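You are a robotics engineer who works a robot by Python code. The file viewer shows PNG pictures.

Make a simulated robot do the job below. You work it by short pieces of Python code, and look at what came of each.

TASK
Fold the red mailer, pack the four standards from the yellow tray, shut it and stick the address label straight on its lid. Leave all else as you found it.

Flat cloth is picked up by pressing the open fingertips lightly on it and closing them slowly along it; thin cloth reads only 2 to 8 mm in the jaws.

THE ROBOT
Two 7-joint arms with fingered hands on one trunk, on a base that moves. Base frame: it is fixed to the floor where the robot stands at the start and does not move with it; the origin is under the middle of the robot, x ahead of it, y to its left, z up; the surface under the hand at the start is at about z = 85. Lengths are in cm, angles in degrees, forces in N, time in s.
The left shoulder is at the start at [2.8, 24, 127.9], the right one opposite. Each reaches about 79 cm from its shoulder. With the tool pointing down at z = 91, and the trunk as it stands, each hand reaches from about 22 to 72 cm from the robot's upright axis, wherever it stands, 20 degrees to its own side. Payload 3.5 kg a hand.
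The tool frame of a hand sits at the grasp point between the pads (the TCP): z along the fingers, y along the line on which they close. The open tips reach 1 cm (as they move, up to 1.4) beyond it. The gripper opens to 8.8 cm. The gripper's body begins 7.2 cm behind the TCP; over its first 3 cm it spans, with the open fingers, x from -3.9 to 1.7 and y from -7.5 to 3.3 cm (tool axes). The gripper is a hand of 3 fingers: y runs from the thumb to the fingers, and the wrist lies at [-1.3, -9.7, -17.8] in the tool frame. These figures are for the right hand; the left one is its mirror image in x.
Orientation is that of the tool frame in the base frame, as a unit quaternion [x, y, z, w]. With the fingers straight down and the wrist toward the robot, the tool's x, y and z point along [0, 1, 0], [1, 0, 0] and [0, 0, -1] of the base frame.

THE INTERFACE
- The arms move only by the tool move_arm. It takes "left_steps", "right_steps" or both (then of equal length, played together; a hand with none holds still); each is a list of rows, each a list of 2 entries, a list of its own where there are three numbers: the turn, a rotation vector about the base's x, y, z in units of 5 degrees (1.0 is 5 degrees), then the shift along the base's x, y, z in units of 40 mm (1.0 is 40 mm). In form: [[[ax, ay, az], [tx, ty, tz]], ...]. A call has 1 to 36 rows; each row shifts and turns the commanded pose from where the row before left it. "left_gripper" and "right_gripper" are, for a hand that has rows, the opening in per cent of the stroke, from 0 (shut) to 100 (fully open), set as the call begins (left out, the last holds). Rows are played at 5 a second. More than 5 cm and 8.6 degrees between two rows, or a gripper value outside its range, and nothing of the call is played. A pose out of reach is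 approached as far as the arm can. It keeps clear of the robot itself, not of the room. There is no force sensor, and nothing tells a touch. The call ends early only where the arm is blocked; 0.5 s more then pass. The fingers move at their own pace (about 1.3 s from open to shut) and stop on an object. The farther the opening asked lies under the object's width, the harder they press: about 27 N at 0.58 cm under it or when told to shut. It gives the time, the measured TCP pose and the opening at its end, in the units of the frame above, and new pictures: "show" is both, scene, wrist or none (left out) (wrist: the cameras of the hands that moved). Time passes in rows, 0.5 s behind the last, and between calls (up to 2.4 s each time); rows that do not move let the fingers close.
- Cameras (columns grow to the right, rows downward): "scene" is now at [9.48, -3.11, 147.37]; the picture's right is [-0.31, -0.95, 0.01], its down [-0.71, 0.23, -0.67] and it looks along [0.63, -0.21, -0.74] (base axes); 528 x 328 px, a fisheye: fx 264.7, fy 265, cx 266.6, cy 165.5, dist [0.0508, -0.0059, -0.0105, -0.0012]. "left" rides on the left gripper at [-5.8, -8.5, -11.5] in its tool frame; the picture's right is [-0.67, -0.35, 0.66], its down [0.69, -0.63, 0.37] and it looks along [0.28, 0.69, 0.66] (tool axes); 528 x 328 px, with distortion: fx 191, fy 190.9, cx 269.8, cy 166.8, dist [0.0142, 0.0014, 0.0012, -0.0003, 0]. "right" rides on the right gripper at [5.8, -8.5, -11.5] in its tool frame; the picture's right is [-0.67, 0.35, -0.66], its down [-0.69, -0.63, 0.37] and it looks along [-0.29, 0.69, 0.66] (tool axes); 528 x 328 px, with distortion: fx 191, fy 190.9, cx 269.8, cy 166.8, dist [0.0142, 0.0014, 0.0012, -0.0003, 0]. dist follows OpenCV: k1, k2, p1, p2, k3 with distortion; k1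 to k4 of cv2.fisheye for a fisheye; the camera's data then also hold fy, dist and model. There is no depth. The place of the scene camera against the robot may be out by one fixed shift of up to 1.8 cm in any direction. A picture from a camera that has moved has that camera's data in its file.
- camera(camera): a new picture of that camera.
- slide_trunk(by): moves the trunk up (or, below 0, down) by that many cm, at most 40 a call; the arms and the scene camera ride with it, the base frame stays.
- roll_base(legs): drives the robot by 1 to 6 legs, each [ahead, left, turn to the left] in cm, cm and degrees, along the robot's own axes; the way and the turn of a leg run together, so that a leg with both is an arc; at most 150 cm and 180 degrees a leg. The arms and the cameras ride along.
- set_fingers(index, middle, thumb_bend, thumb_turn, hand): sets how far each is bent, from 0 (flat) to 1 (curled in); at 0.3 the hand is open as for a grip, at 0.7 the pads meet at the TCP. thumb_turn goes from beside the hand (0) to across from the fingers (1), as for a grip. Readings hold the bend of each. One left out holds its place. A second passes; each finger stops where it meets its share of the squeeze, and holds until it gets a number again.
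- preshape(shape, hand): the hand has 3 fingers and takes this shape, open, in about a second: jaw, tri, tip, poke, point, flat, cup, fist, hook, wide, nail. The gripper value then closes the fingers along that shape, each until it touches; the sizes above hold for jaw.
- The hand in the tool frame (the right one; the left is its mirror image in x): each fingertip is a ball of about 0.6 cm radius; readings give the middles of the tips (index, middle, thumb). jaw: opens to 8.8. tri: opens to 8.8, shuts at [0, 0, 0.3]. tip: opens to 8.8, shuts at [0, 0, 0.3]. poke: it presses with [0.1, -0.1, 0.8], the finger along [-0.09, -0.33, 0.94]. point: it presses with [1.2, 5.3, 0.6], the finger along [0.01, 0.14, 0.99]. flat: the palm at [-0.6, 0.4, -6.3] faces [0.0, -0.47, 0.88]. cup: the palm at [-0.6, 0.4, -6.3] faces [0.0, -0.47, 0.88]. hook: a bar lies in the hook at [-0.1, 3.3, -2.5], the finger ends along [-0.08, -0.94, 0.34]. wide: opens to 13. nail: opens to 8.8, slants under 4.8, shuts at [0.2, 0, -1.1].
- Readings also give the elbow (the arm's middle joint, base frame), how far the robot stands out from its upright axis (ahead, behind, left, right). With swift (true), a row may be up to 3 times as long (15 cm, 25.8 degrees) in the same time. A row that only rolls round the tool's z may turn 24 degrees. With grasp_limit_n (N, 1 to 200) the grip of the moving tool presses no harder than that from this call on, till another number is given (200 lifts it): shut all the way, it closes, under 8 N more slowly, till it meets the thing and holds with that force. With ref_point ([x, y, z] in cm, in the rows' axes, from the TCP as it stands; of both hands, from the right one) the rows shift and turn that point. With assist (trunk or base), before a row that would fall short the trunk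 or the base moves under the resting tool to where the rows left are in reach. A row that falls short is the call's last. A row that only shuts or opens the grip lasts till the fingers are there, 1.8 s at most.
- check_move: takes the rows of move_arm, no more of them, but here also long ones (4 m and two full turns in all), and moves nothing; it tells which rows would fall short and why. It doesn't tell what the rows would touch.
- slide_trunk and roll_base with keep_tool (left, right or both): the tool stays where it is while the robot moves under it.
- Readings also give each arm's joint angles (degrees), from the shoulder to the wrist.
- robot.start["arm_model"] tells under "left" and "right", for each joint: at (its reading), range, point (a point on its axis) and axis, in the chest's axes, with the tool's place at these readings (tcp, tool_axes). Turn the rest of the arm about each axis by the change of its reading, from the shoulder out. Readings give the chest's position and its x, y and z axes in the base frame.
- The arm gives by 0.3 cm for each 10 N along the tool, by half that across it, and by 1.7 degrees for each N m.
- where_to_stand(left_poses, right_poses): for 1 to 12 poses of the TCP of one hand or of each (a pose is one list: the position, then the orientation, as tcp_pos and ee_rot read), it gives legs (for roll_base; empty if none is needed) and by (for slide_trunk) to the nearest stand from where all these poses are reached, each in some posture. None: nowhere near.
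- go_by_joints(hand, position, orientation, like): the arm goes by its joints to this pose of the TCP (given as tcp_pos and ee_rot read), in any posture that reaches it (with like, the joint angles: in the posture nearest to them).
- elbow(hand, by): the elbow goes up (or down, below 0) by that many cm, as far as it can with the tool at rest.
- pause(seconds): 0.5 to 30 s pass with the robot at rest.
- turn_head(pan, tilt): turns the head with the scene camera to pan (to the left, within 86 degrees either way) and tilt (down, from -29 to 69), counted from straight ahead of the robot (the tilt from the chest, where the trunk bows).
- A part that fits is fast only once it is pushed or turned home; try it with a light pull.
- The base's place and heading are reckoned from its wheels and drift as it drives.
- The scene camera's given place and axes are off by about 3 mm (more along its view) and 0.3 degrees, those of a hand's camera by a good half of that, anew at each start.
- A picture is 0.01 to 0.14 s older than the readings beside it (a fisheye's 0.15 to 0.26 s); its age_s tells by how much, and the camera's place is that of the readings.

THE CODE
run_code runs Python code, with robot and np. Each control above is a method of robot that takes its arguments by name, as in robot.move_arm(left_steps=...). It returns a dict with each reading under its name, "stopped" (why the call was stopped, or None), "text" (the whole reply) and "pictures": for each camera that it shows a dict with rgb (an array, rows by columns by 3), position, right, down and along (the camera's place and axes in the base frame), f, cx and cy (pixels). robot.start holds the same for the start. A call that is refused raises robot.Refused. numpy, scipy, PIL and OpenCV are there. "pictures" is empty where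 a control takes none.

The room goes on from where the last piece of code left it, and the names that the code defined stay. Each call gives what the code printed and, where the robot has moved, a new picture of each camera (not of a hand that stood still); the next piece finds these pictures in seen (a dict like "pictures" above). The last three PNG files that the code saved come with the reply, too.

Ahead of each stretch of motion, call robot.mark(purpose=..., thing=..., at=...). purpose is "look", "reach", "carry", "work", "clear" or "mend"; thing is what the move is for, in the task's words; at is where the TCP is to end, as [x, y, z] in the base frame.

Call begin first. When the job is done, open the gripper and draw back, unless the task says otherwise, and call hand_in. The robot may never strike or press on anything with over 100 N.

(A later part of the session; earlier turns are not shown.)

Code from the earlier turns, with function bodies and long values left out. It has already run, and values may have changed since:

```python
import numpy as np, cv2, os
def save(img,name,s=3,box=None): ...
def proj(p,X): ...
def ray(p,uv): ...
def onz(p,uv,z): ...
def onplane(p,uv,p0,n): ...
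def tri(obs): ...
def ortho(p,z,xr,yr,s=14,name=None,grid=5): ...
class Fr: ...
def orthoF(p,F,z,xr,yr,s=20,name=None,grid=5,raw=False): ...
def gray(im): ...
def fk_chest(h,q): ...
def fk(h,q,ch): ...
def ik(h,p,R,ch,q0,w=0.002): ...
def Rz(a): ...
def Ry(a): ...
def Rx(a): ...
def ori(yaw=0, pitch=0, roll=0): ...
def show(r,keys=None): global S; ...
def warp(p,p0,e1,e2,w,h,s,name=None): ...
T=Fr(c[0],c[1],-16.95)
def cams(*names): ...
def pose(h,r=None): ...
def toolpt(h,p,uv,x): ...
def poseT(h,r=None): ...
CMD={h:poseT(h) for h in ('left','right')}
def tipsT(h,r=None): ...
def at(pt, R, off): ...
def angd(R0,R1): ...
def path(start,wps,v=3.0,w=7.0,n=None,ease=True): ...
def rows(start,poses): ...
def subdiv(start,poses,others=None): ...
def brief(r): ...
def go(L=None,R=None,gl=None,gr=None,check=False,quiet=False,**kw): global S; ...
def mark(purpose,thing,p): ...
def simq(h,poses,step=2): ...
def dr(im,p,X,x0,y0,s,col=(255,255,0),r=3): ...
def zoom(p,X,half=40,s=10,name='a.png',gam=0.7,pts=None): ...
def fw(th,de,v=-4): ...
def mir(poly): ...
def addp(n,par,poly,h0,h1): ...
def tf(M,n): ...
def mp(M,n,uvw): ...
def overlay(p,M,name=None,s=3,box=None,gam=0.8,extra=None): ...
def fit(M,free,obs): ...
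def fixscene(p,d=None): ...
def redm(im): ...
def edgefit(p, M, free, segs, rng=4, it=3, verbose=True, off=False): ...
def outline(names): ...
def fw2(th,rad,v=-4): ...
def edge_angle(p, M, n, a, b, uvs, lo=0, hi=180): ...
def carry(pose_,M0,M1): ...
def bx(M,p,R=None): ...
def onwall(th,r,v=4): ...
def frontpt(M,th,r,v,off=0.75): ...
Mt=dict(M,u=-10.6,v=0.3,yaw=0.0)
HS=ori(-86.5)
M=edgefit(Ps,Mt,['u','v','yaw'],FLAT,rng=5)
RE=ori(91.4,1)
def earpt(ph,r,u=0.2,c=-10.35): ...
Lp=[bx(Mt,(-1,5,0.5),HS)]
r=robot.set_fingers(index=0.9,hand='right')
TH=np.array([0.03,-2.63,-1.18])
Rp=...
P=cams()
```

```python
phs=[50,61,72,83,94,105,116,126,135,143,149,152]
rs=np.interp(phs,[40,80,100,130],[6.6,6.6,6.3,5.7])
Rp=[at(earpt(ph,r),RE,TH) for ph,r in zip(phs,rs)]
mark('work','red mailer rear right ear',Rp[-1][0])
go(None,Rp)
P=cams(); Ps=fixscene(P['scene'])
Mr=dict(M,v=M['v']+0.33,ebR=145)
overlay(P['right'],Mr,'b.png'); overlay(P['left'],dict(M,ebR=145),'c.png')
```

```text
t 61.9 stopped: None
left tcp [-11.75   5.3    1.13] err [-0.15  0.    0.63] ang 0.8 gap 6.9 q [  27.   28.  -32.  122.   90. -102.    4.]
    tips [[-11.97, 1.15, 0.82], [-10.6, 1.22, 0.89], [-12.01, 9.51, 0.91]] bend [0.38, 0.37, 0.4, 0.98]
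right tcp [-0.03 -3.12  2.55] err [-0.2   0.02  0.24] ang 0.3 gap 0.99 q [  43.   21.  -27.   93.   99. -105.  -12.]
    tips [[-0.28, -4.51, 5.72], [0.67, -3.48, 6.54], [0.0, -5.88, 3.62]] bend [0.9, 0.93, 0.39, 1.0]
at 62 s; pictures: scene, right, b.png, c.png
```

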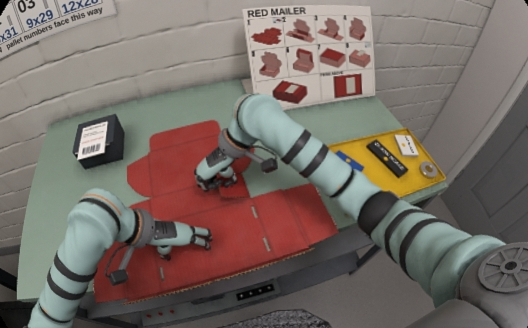

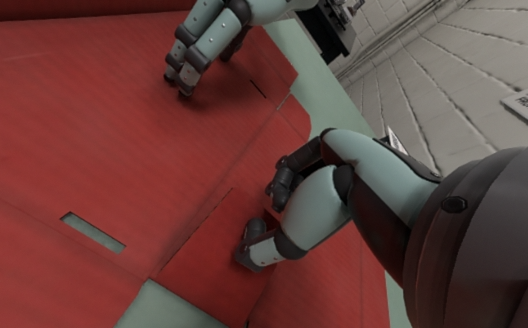

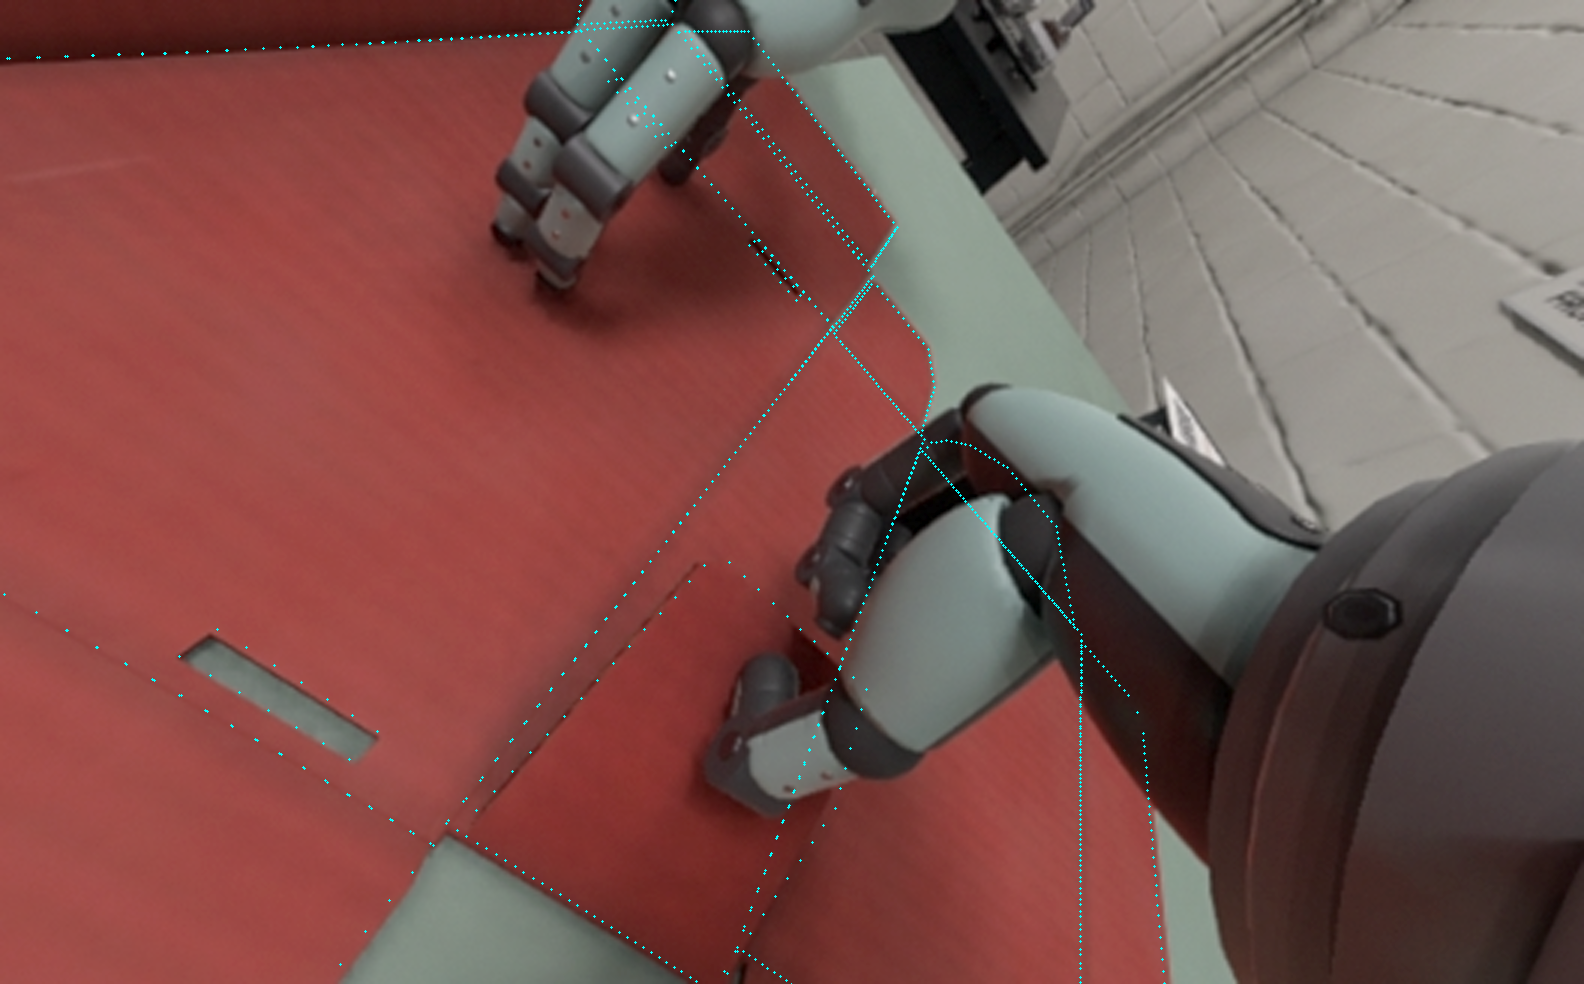

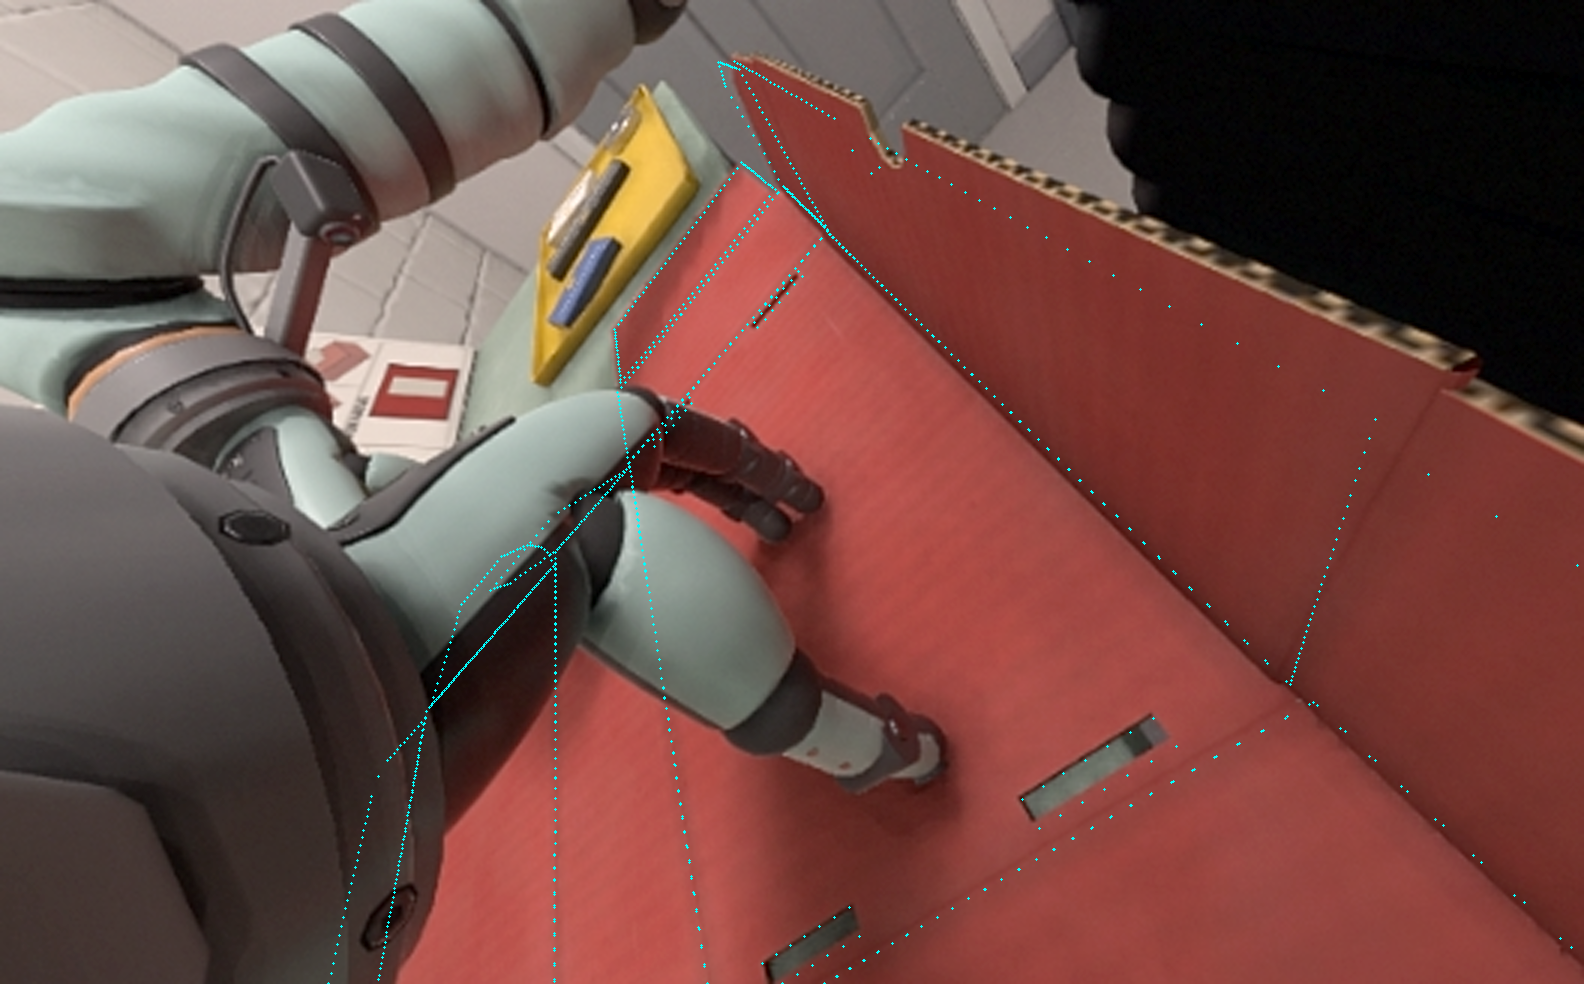

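```python
Rp=[at(earpt(ph,5.7),RE,TH) for ph in (157,161,163,163)]
go(None,Rp)
P=cams('left','right')
print('front',edge_angle(P['left'],M,'front',(-14.6,-11.3),(-14.6,11.3),[(333,56),(450,104)]))
overlay(P['right'],dict(Mr,ebR=161),'a.png')
Rp=[at(earpt(ph,r),RE,TH) for ph,r in ((152,5.7),(138,5.7),(124,5.8),(110,5.9),(97,6.1),(86,6.4),(80,7.6),(80,9.0))]
mark('clear','red mailer rear right ear',Rp[-1][0])
go(None,Rp)
P=cams(); Ps=fixscene(P['scene'])
overlay(P['right'],dict(Mr,ebR=90),'b.png'); overlay(Ps,dict(M,ebR=90),'c.png',5,(130,100,380,300))
```

```text
t 63.2 stopped: None
left tcp [-11.73   5.24   1.12] err [-0.13 -0.06  0.62] ang 0.8 gap 7.11 q [  27.   28.  -32.  122.   90. -102.    4.]
    tips [[-11.95, 1.1, 0.81], [-10.57, 1.17, 0.88], [-12.03, 9.47, 0.73]] bend [0.38, 0.38, 0.38, 0.98]
right tcp [ 0.16 -2.84  1.54] err [-0.01 -0.14  0.24] ang 0.4 gap 0.99 q [  42.   20.  -27.   92.   97. -104.  -13.]
    tips [[-0.09, -4.24, 4.71], [0.86, -3.21, 5.53], [0.22, -5.36, 2.6]] bend [0.9, 0.93, 0.39, 1.0]
front (np.float64(71.0), np.float64(1.6))
t 65.2 stopped: None
left tcp [-11.68   5.16   1.19] err [-0.08 -0.14  0.69] ang 0.8 gap 7.27 q [  27.   28.  -32.  122.   90. -102.    4.]
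    tips [[-11.9, 1.02, 0.88], [-10.54, 1.09, 0.81], [-11.99, 9.39, 0.8]] bend [0.38, 0.38, 0.37, 0.99]
right tcp [ 0.1  -9.95  8.6 ] err [-0.06 -0.15  0.17] ang 0.4 gap 0.99 q [  45.   33.  -23.  100.  114. -110.   -6.]
    tips [[-0.14, -11.34, 11.77], [0.81, -10.32, 12.59], [0.17, -12.46, 9.66]] bend [0.9, 0.93, 0.39, 1.0]
at 65 s; pictures: scene, right, left, a.png, b.png, c.png
```

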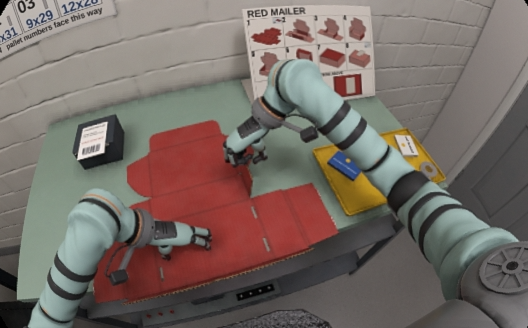

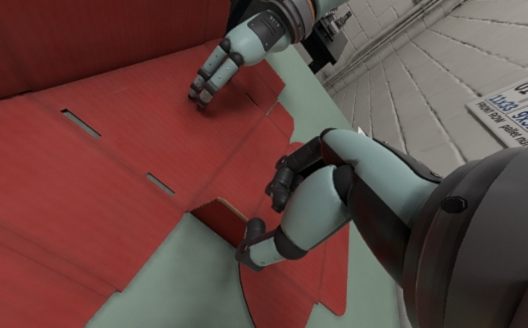

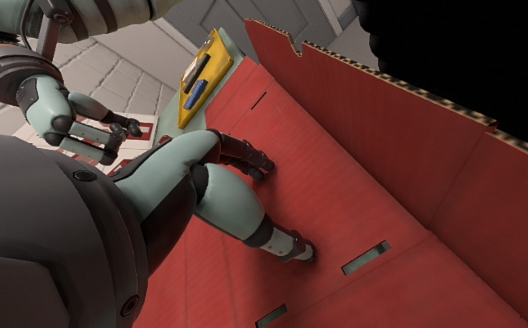

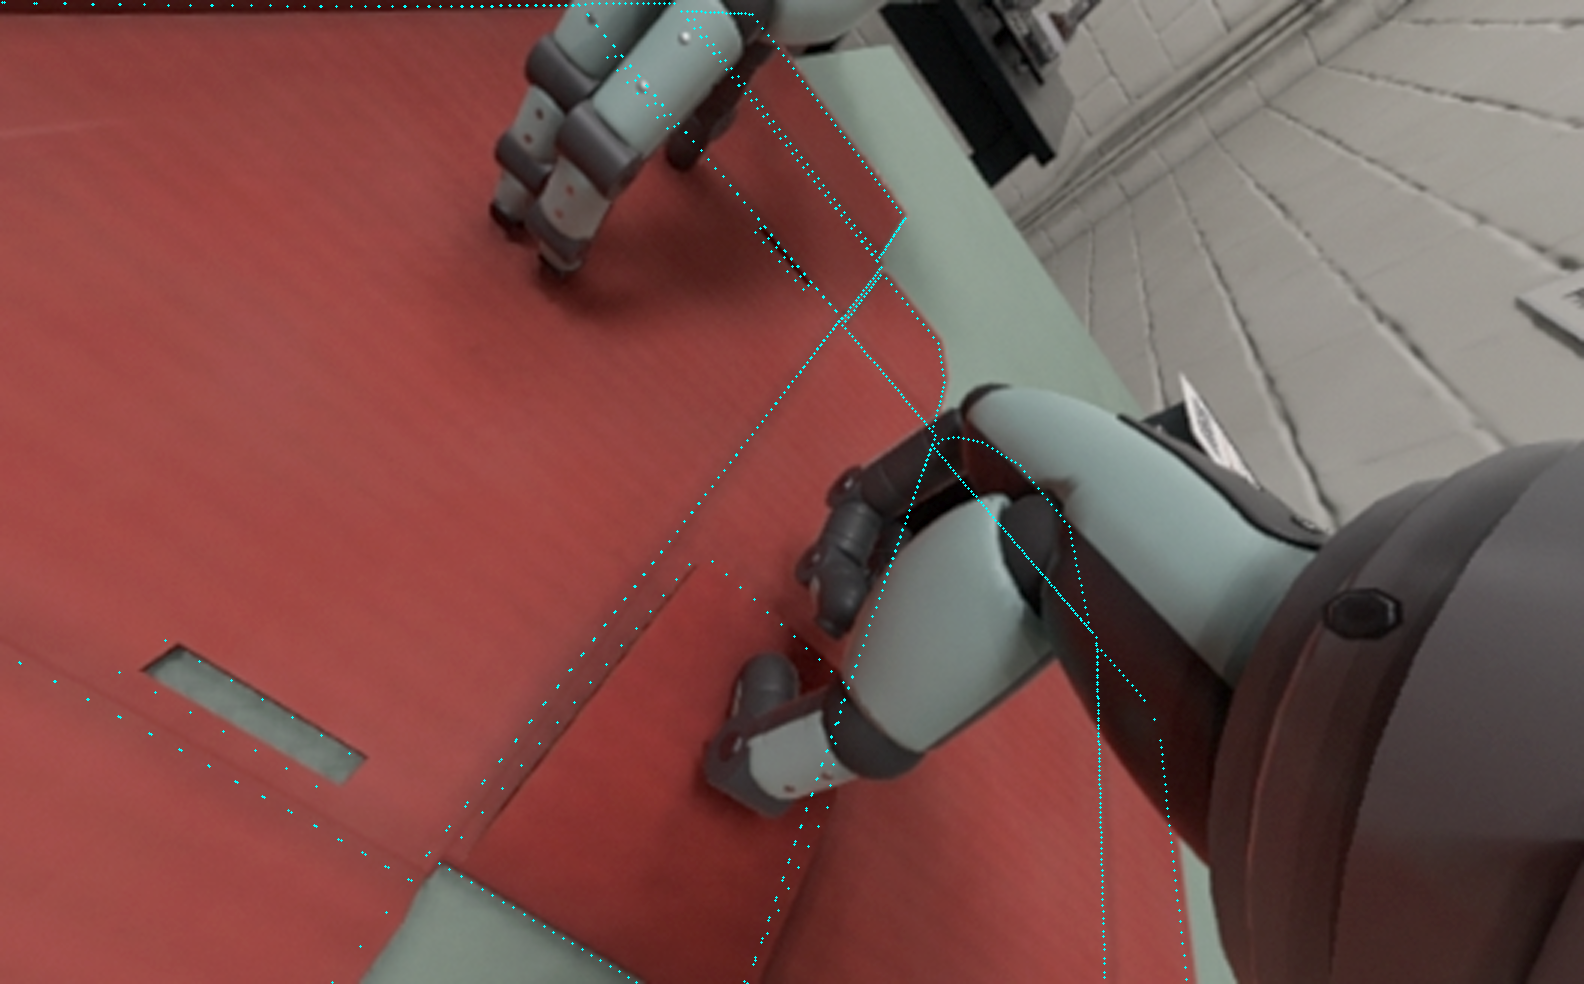

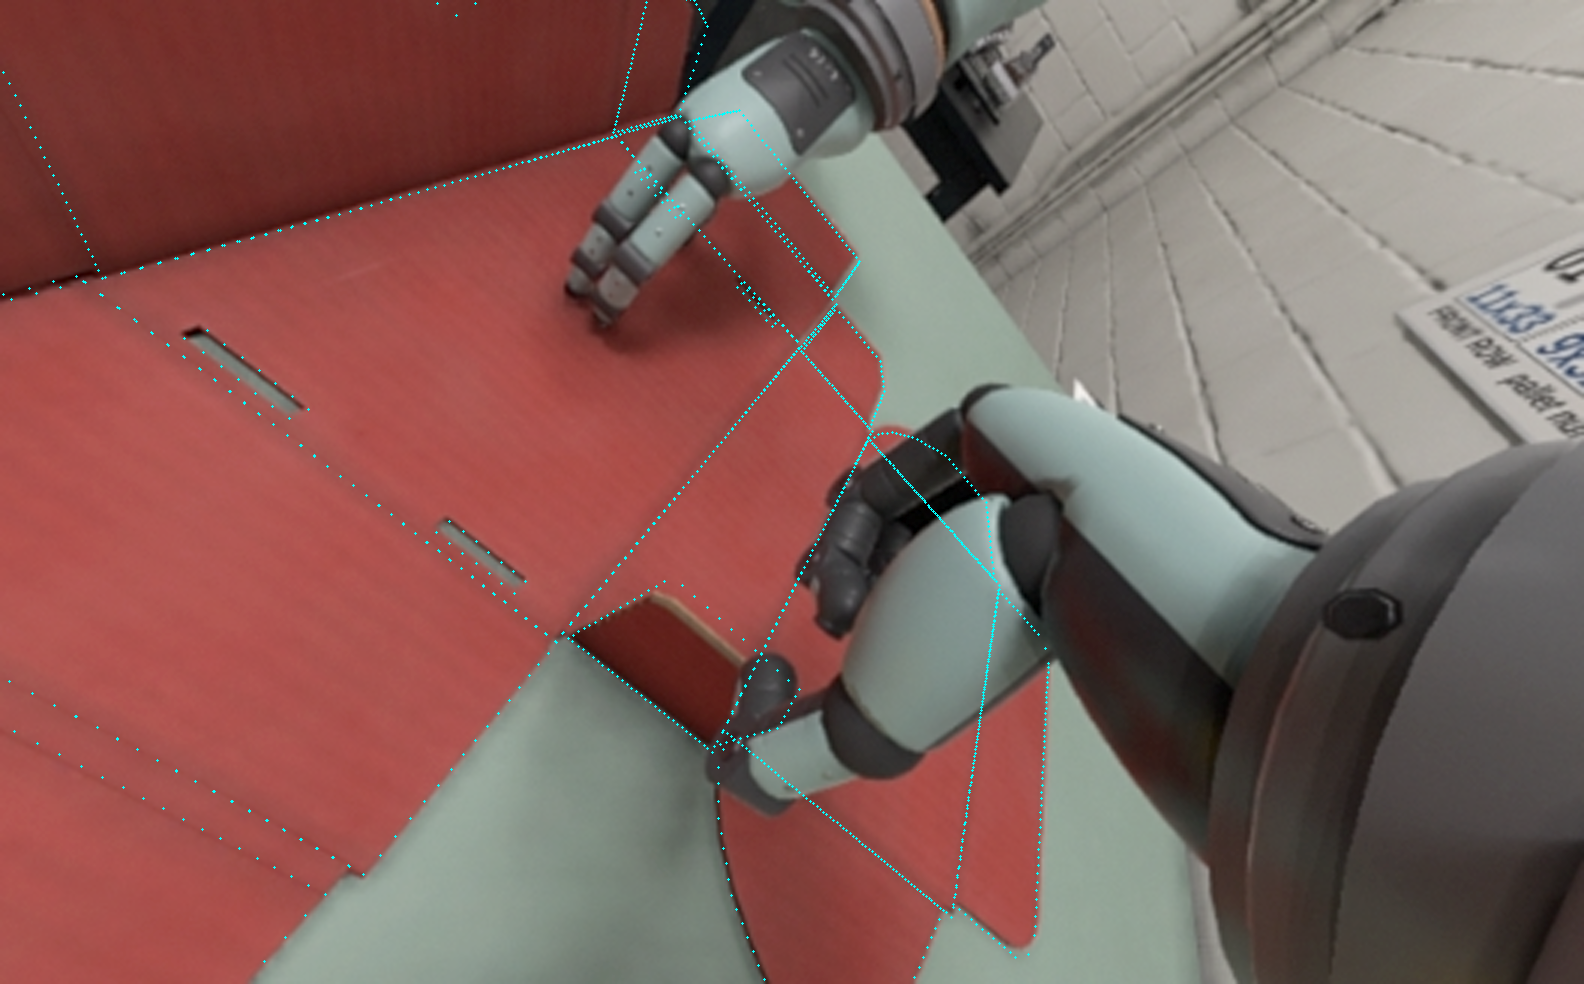

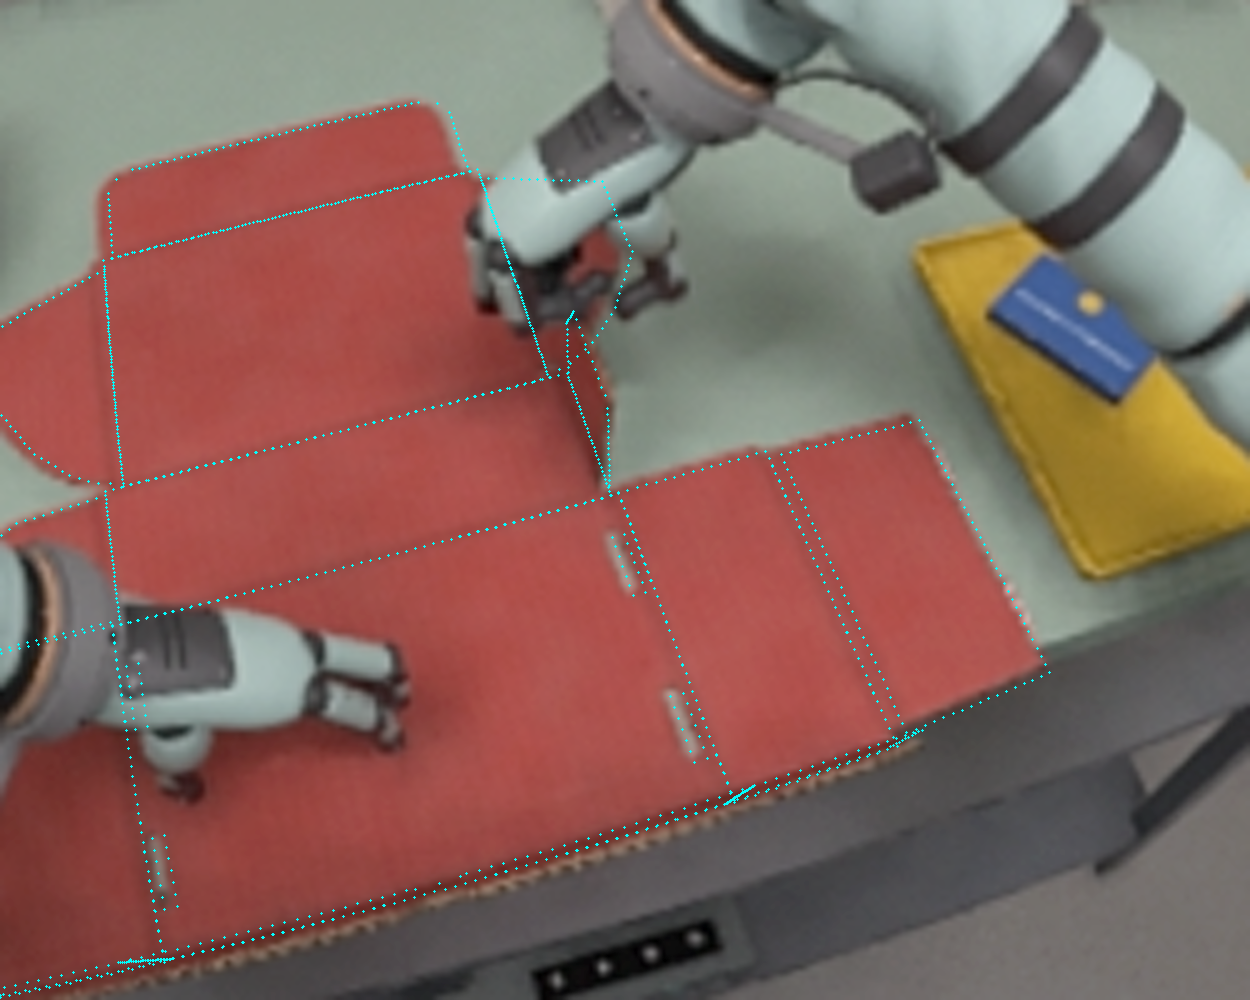

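```python
print('ear',edge_angle(P['right'],Mr,'ebR',(8.1,-18.3),(12.7,-18.3),[(223,201),(243,218)]))
dn=[(76,7.6),(78,6.4),(92,6.1),(108,5.9),(124,5.8),(140,5.7),(154,5.7),(166,5.7),(174,5.7),(177,5.7),(177,5.7)]
Rp=[at(earpt(ph,r),RE,TH) for ph,r in dn]
mark('work','red mailer rear right ear',Rp[-1][0])
go(None,Rp)
Rp=[at(earpt(ph,r),RE,TH) for ph,r in ((168,5.7),(154,5.7),(139,5.7),(124,5.8),(110,5.9),(98,6.1),(90,6.8),(88,8.2),(88,9.6))]
mark('clear','red mailer rear right ear',Rp[-1][0])
go(None,Rp)
r=robot.preshape(shape='jaw',hand='right'); S=r
P=cams(); Ps=fixscene(P['scene'])
overlay(P['right'],dict(Mr,ebR=95),'b.png'); overlay(Ps,dict(M,ebR=95,front=71),'c.png',5,(130,100,380,300))
```

```text
ear (np.float64(85.0), np.float64(0.1))
t 67.9 stopped: None
left tcp [-11.72   5.13   1.19] err [-0.12 -0.17  0.69] ang 0.7 gap 7.28 q [  27.   28.  -32.  121.   90. -102.    4.]
    tips [[-11.94, 0.98, 0.87], [-10.44, 1.12, 0.95], [-12.03, 9.35, 0.81]] bend [0.38, 0.38, 0.37, 0.99]
right tcp [ 0.11 -2.71  0.59] err [-0.06 -0.28  0.68] ang 0.4 gap 0.94 q [  42.   19.  -27.   90.   95. -103.  -14.]
    tips [[-0.16, -4.09, 3.76], [0.79, -3.06, 4.59], [0.18, -5.37, 1.77]] bend [0.9, 0.93, 0.39, 1.0]
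t 70.9 stopped: None
left tcp [-11.67   5.17   1.17] err [-0.07 -0.13  0.67] ang 0.7 gap 6.98 q [  27.   28.  -32.  121.   90. -102.    4.]
    tips [[-11.89, 1.02, 0.85], [-10.59, 1.1, 0.9], [-11.91, 9.37, 0.9]] bend [0.38, 0.38, 0.39, 0.98]
right tcp [ 0.13 -8.54  9.28] err [-0.03  0.04  0.1 ] ang 0.3 gap 0.99 q [  47.   32.  -24.  100.  113. -110.   -4.]
    tips [[-0.12, -9.93, 12.45], [0.84, -8.91, 13.27], [0.25, -11.14, 10.33]] bend [0.9, 0.93, 0.39, 1.0]
at 72 s; pictures: scene, right, b.png, c.png
```

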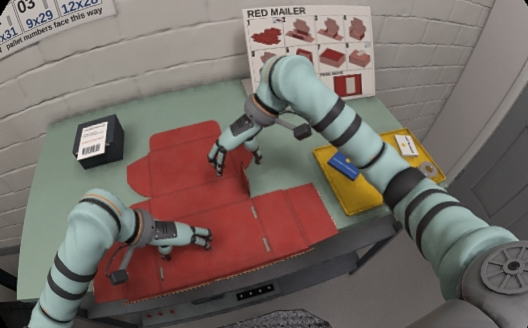

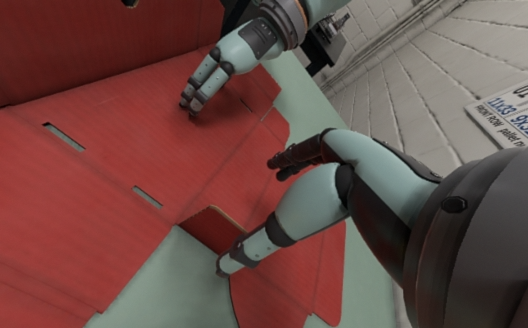

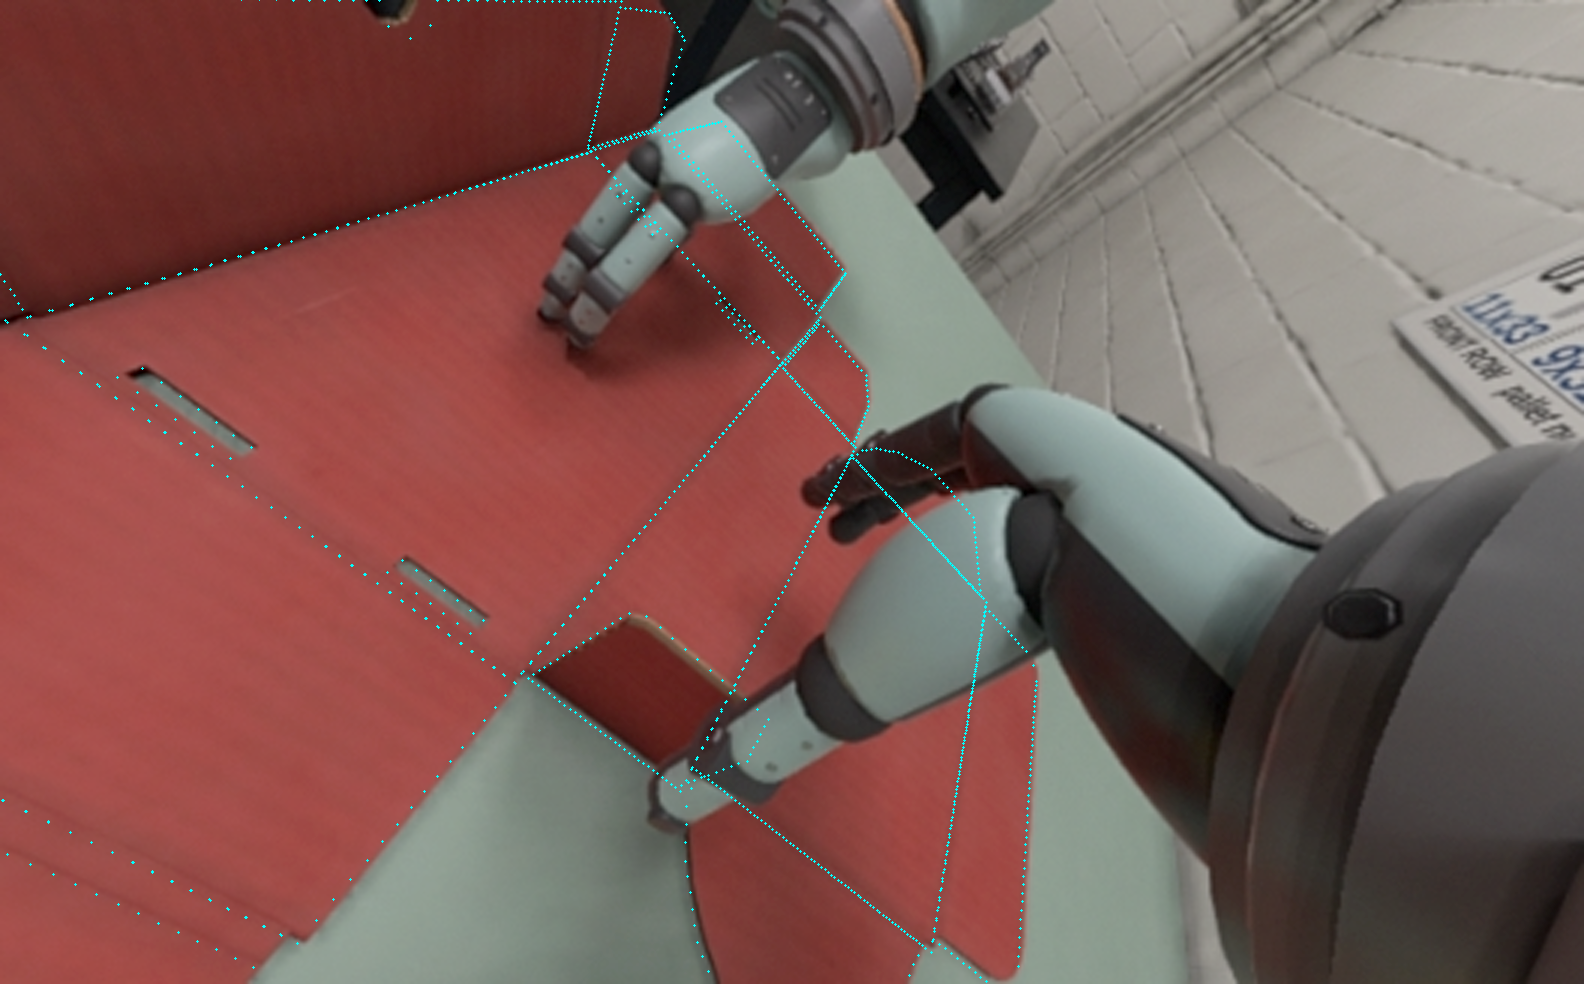

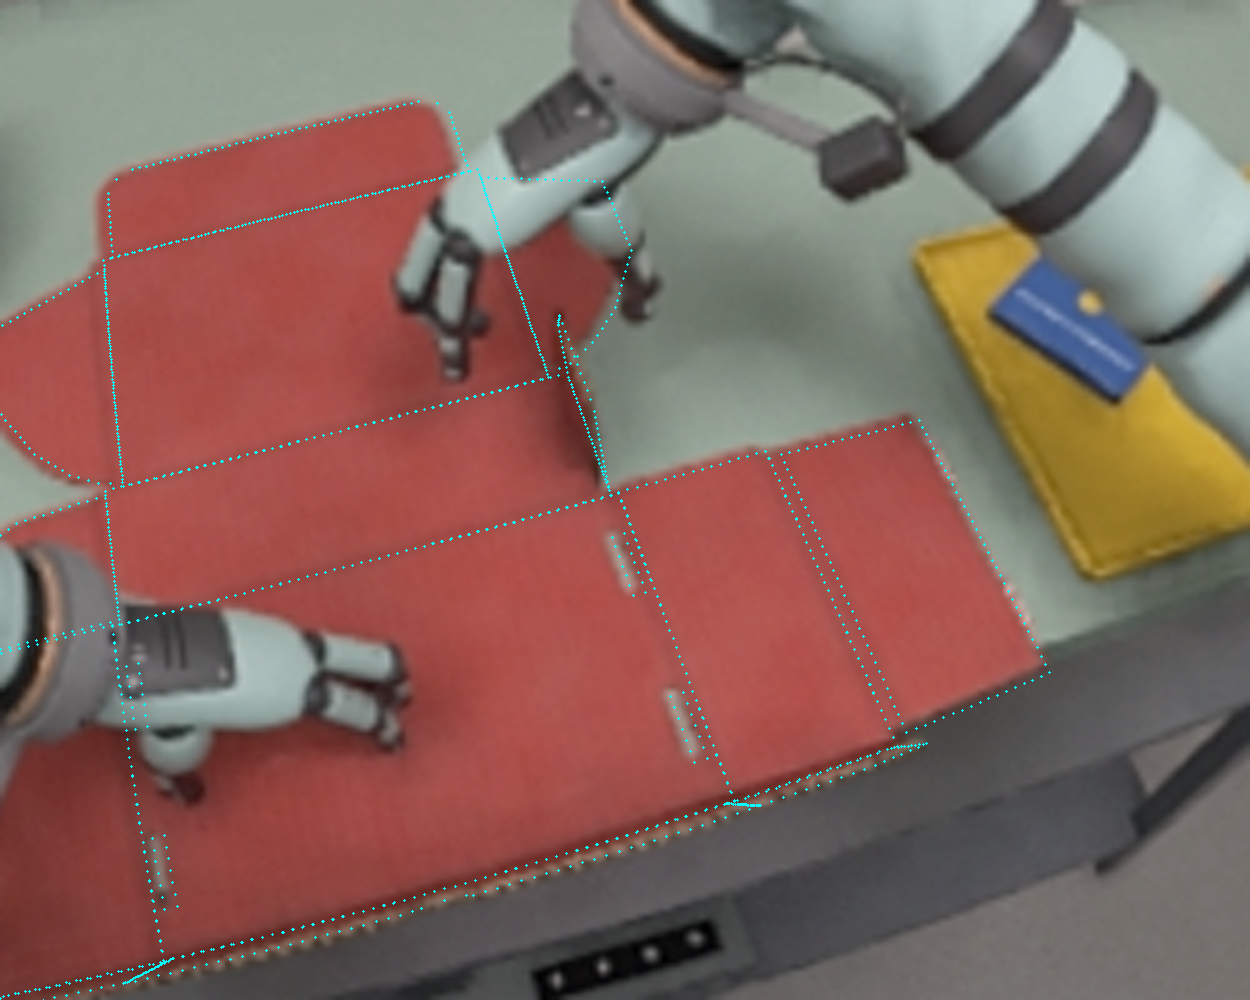

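```python
Mr.update(ebR=92,front=71)
def rollv(R,a,M): return Rz(M['yaw'])@Ry(-a)@Rz(-M['yaw'])@R   # a>0: same sense as the back wall rising
RG=ori(90+Mr['yaw'],0)
def earpose(th,roll,a=3.8,b=4.7): return (mp(dict(Mr,back=th),'ebR',(7.5+a,-11.3-b)),rollv(RG,roll,Mr))
g0=earpose(0,-22)
Rp=path(CMD['right'],[(g0[0]-3.0*g0[1][:,2],rollv(RG,-16,Mr)),g0],v=1.6,w=5)
mark('reach','red mailer rear right ear',g0[0])
go(None,Rp,gr=50,quiet=True)
go(None,[g0],gr=0,grasp_limit_n=14)
ths=[4,11,20,30,40,50,60,70,78,85,89]
Rp=[earpose(th,-22+57*th/90) for th in ths]
go(None,Rp,check=True)
P=cams('right'); overlay(P['right'],Mr,'b.png')
```

```text
t 75.6 stopped: None
left tcp [-11.67   5.16   1.18] err [-0.07 -0.14  0.68] ang 0.9 gap 7.08 q [  27.   28.  -32.  122.   90. -102.    4.]
    tips [[-11.88, 1.01, 0.87], [-10.5, 1.15, 0.98], [-12.01, 9.33, 0.93]] bend [0.38, 0.38, 0.38, 0.98]
right tcp [  0.66 -10.24   4.89] err [-0.17 -0.05  0.09] ang 0.6 gap 0.03 q [  53.   30.  -30.   75.  130. -119.   -4.]
    tips [[0.17, -10.0, 4.73], [1.34, -9.74, 4.42], [0.6, -10.98, 4.7]] bend [0.7, 0.71, 0.69, 1.0]
right 11 rows; max step 1.1 cm 6.3 deg
every row is in reach
right fingertips at the last pose, as now bent (base frame): [[42.6, -39.5, 88.6], [43.6, -39.6, 89.5], [42.5, -40.5, 89.0]]
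at 76 s; pictures: scene, right, b.png
```

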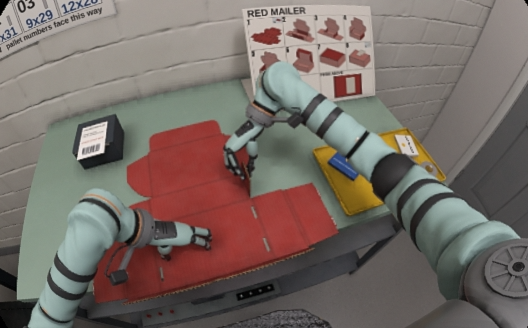

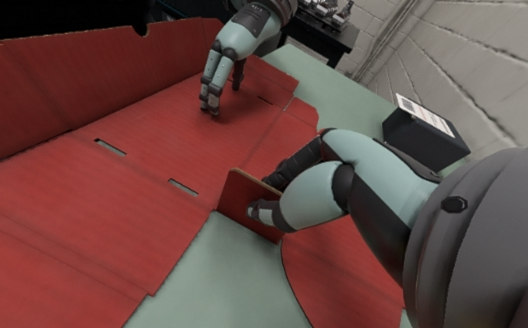

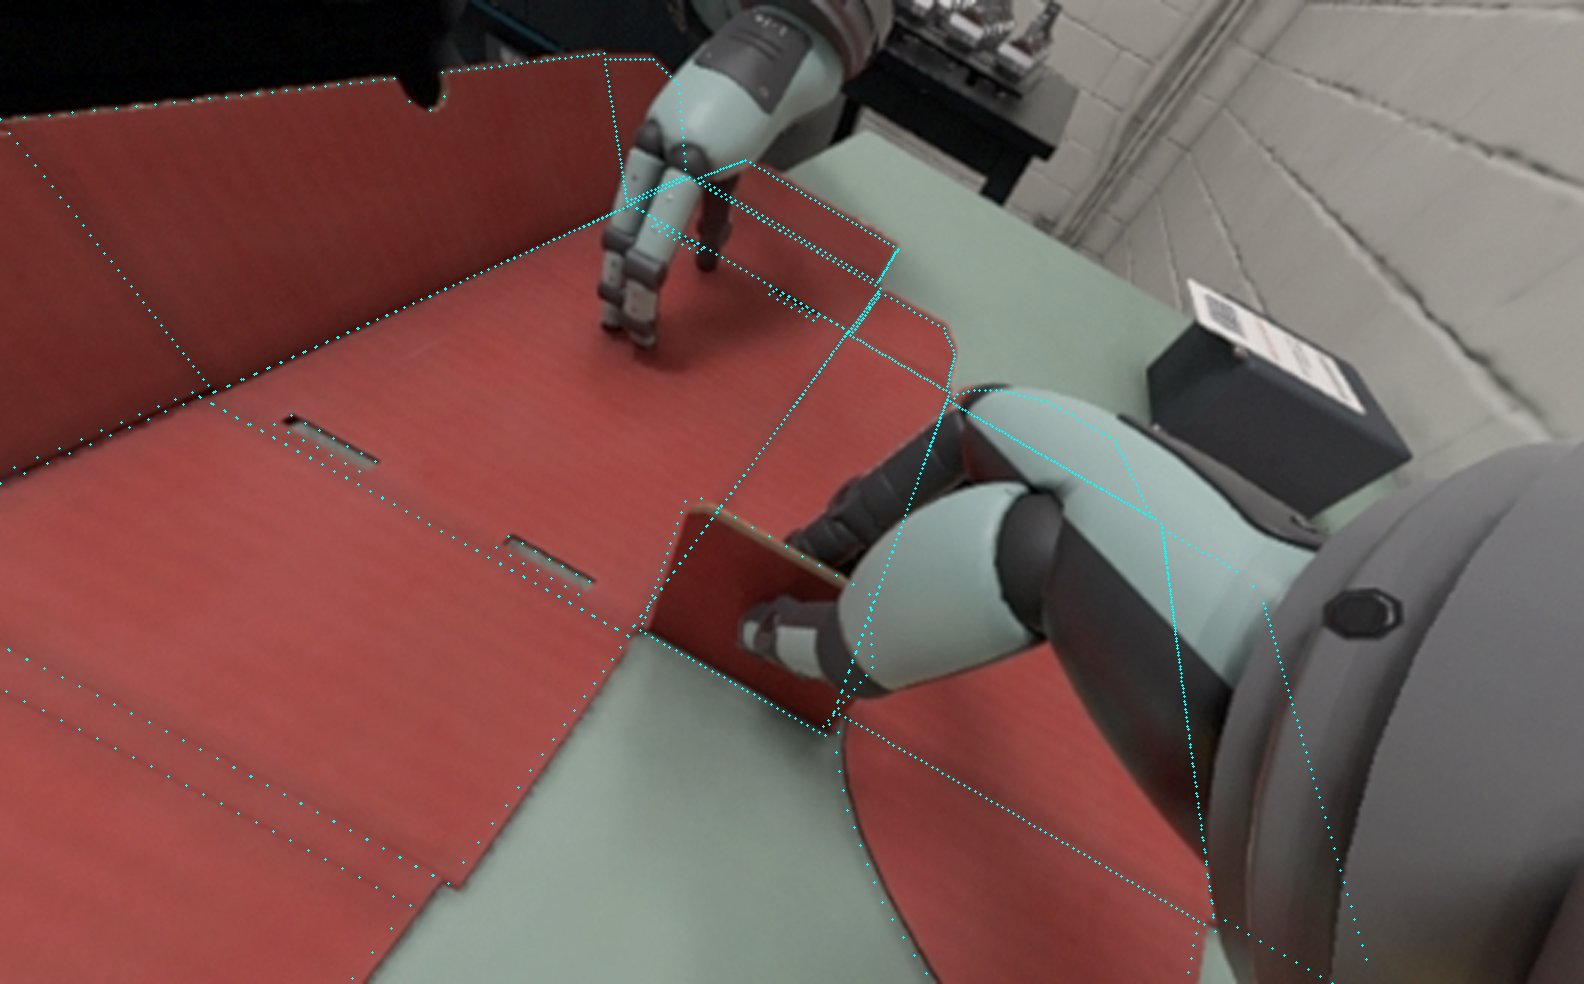

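```python
mark('work','red mailer back wall',Rp[-1][0])
go(None,Rp[:6])
P=cams(); Ps=fixscene(P['scene'])
M.update(front=71,ebR=90,back=50,lid=-25)
M=edgefit(Ps,M,['u','v','yaw'],outline(['inR','inL','sideL','sideR']),rng=4)
overlay(P['right'],dict(Mr,back=50,lid=-25),'b.png'); overlay(Ps,M,'a.png',4,(70,60,420,320)); overlay(P['left'],M,'c.png')
```

```text
t 77.4 stopped: None
left tcp [-11.69   5.07   1.34] err [-0.09 -0.23  0.84] ang 0.8 gap 7.16 q [  27.   28.  -32.  122.   90. -102.    4.]
    tips [[-11.94, 0.92, 1.03], [-10.68, 1.12, 1.06], [-11.92, 9.27, 0.94]] bend [0.38, 0.39, 0.37, 0.99]
right tcp [ -4.29 -10.43   6.13] err [-0.16 -0.13  0.1 ] ang 0.1 gap 0.02 q [  32.   32.  -20.  116.  100. -108.   -8.]
    tips [[-4.76, -10.27, 5.74], [-3.41, -10.16, 6.06], [-4.35, -11.4, 5.82]] bend [0.7, 0.72, 0.69, 1.0]
{'u': -12.27, 'v': 0.38, 'yaw': -3.56} n 86 rms 1.27 [0. 0. 0.]
at 77 s; pictures: scene, right, b.png, a.png, c.png
```

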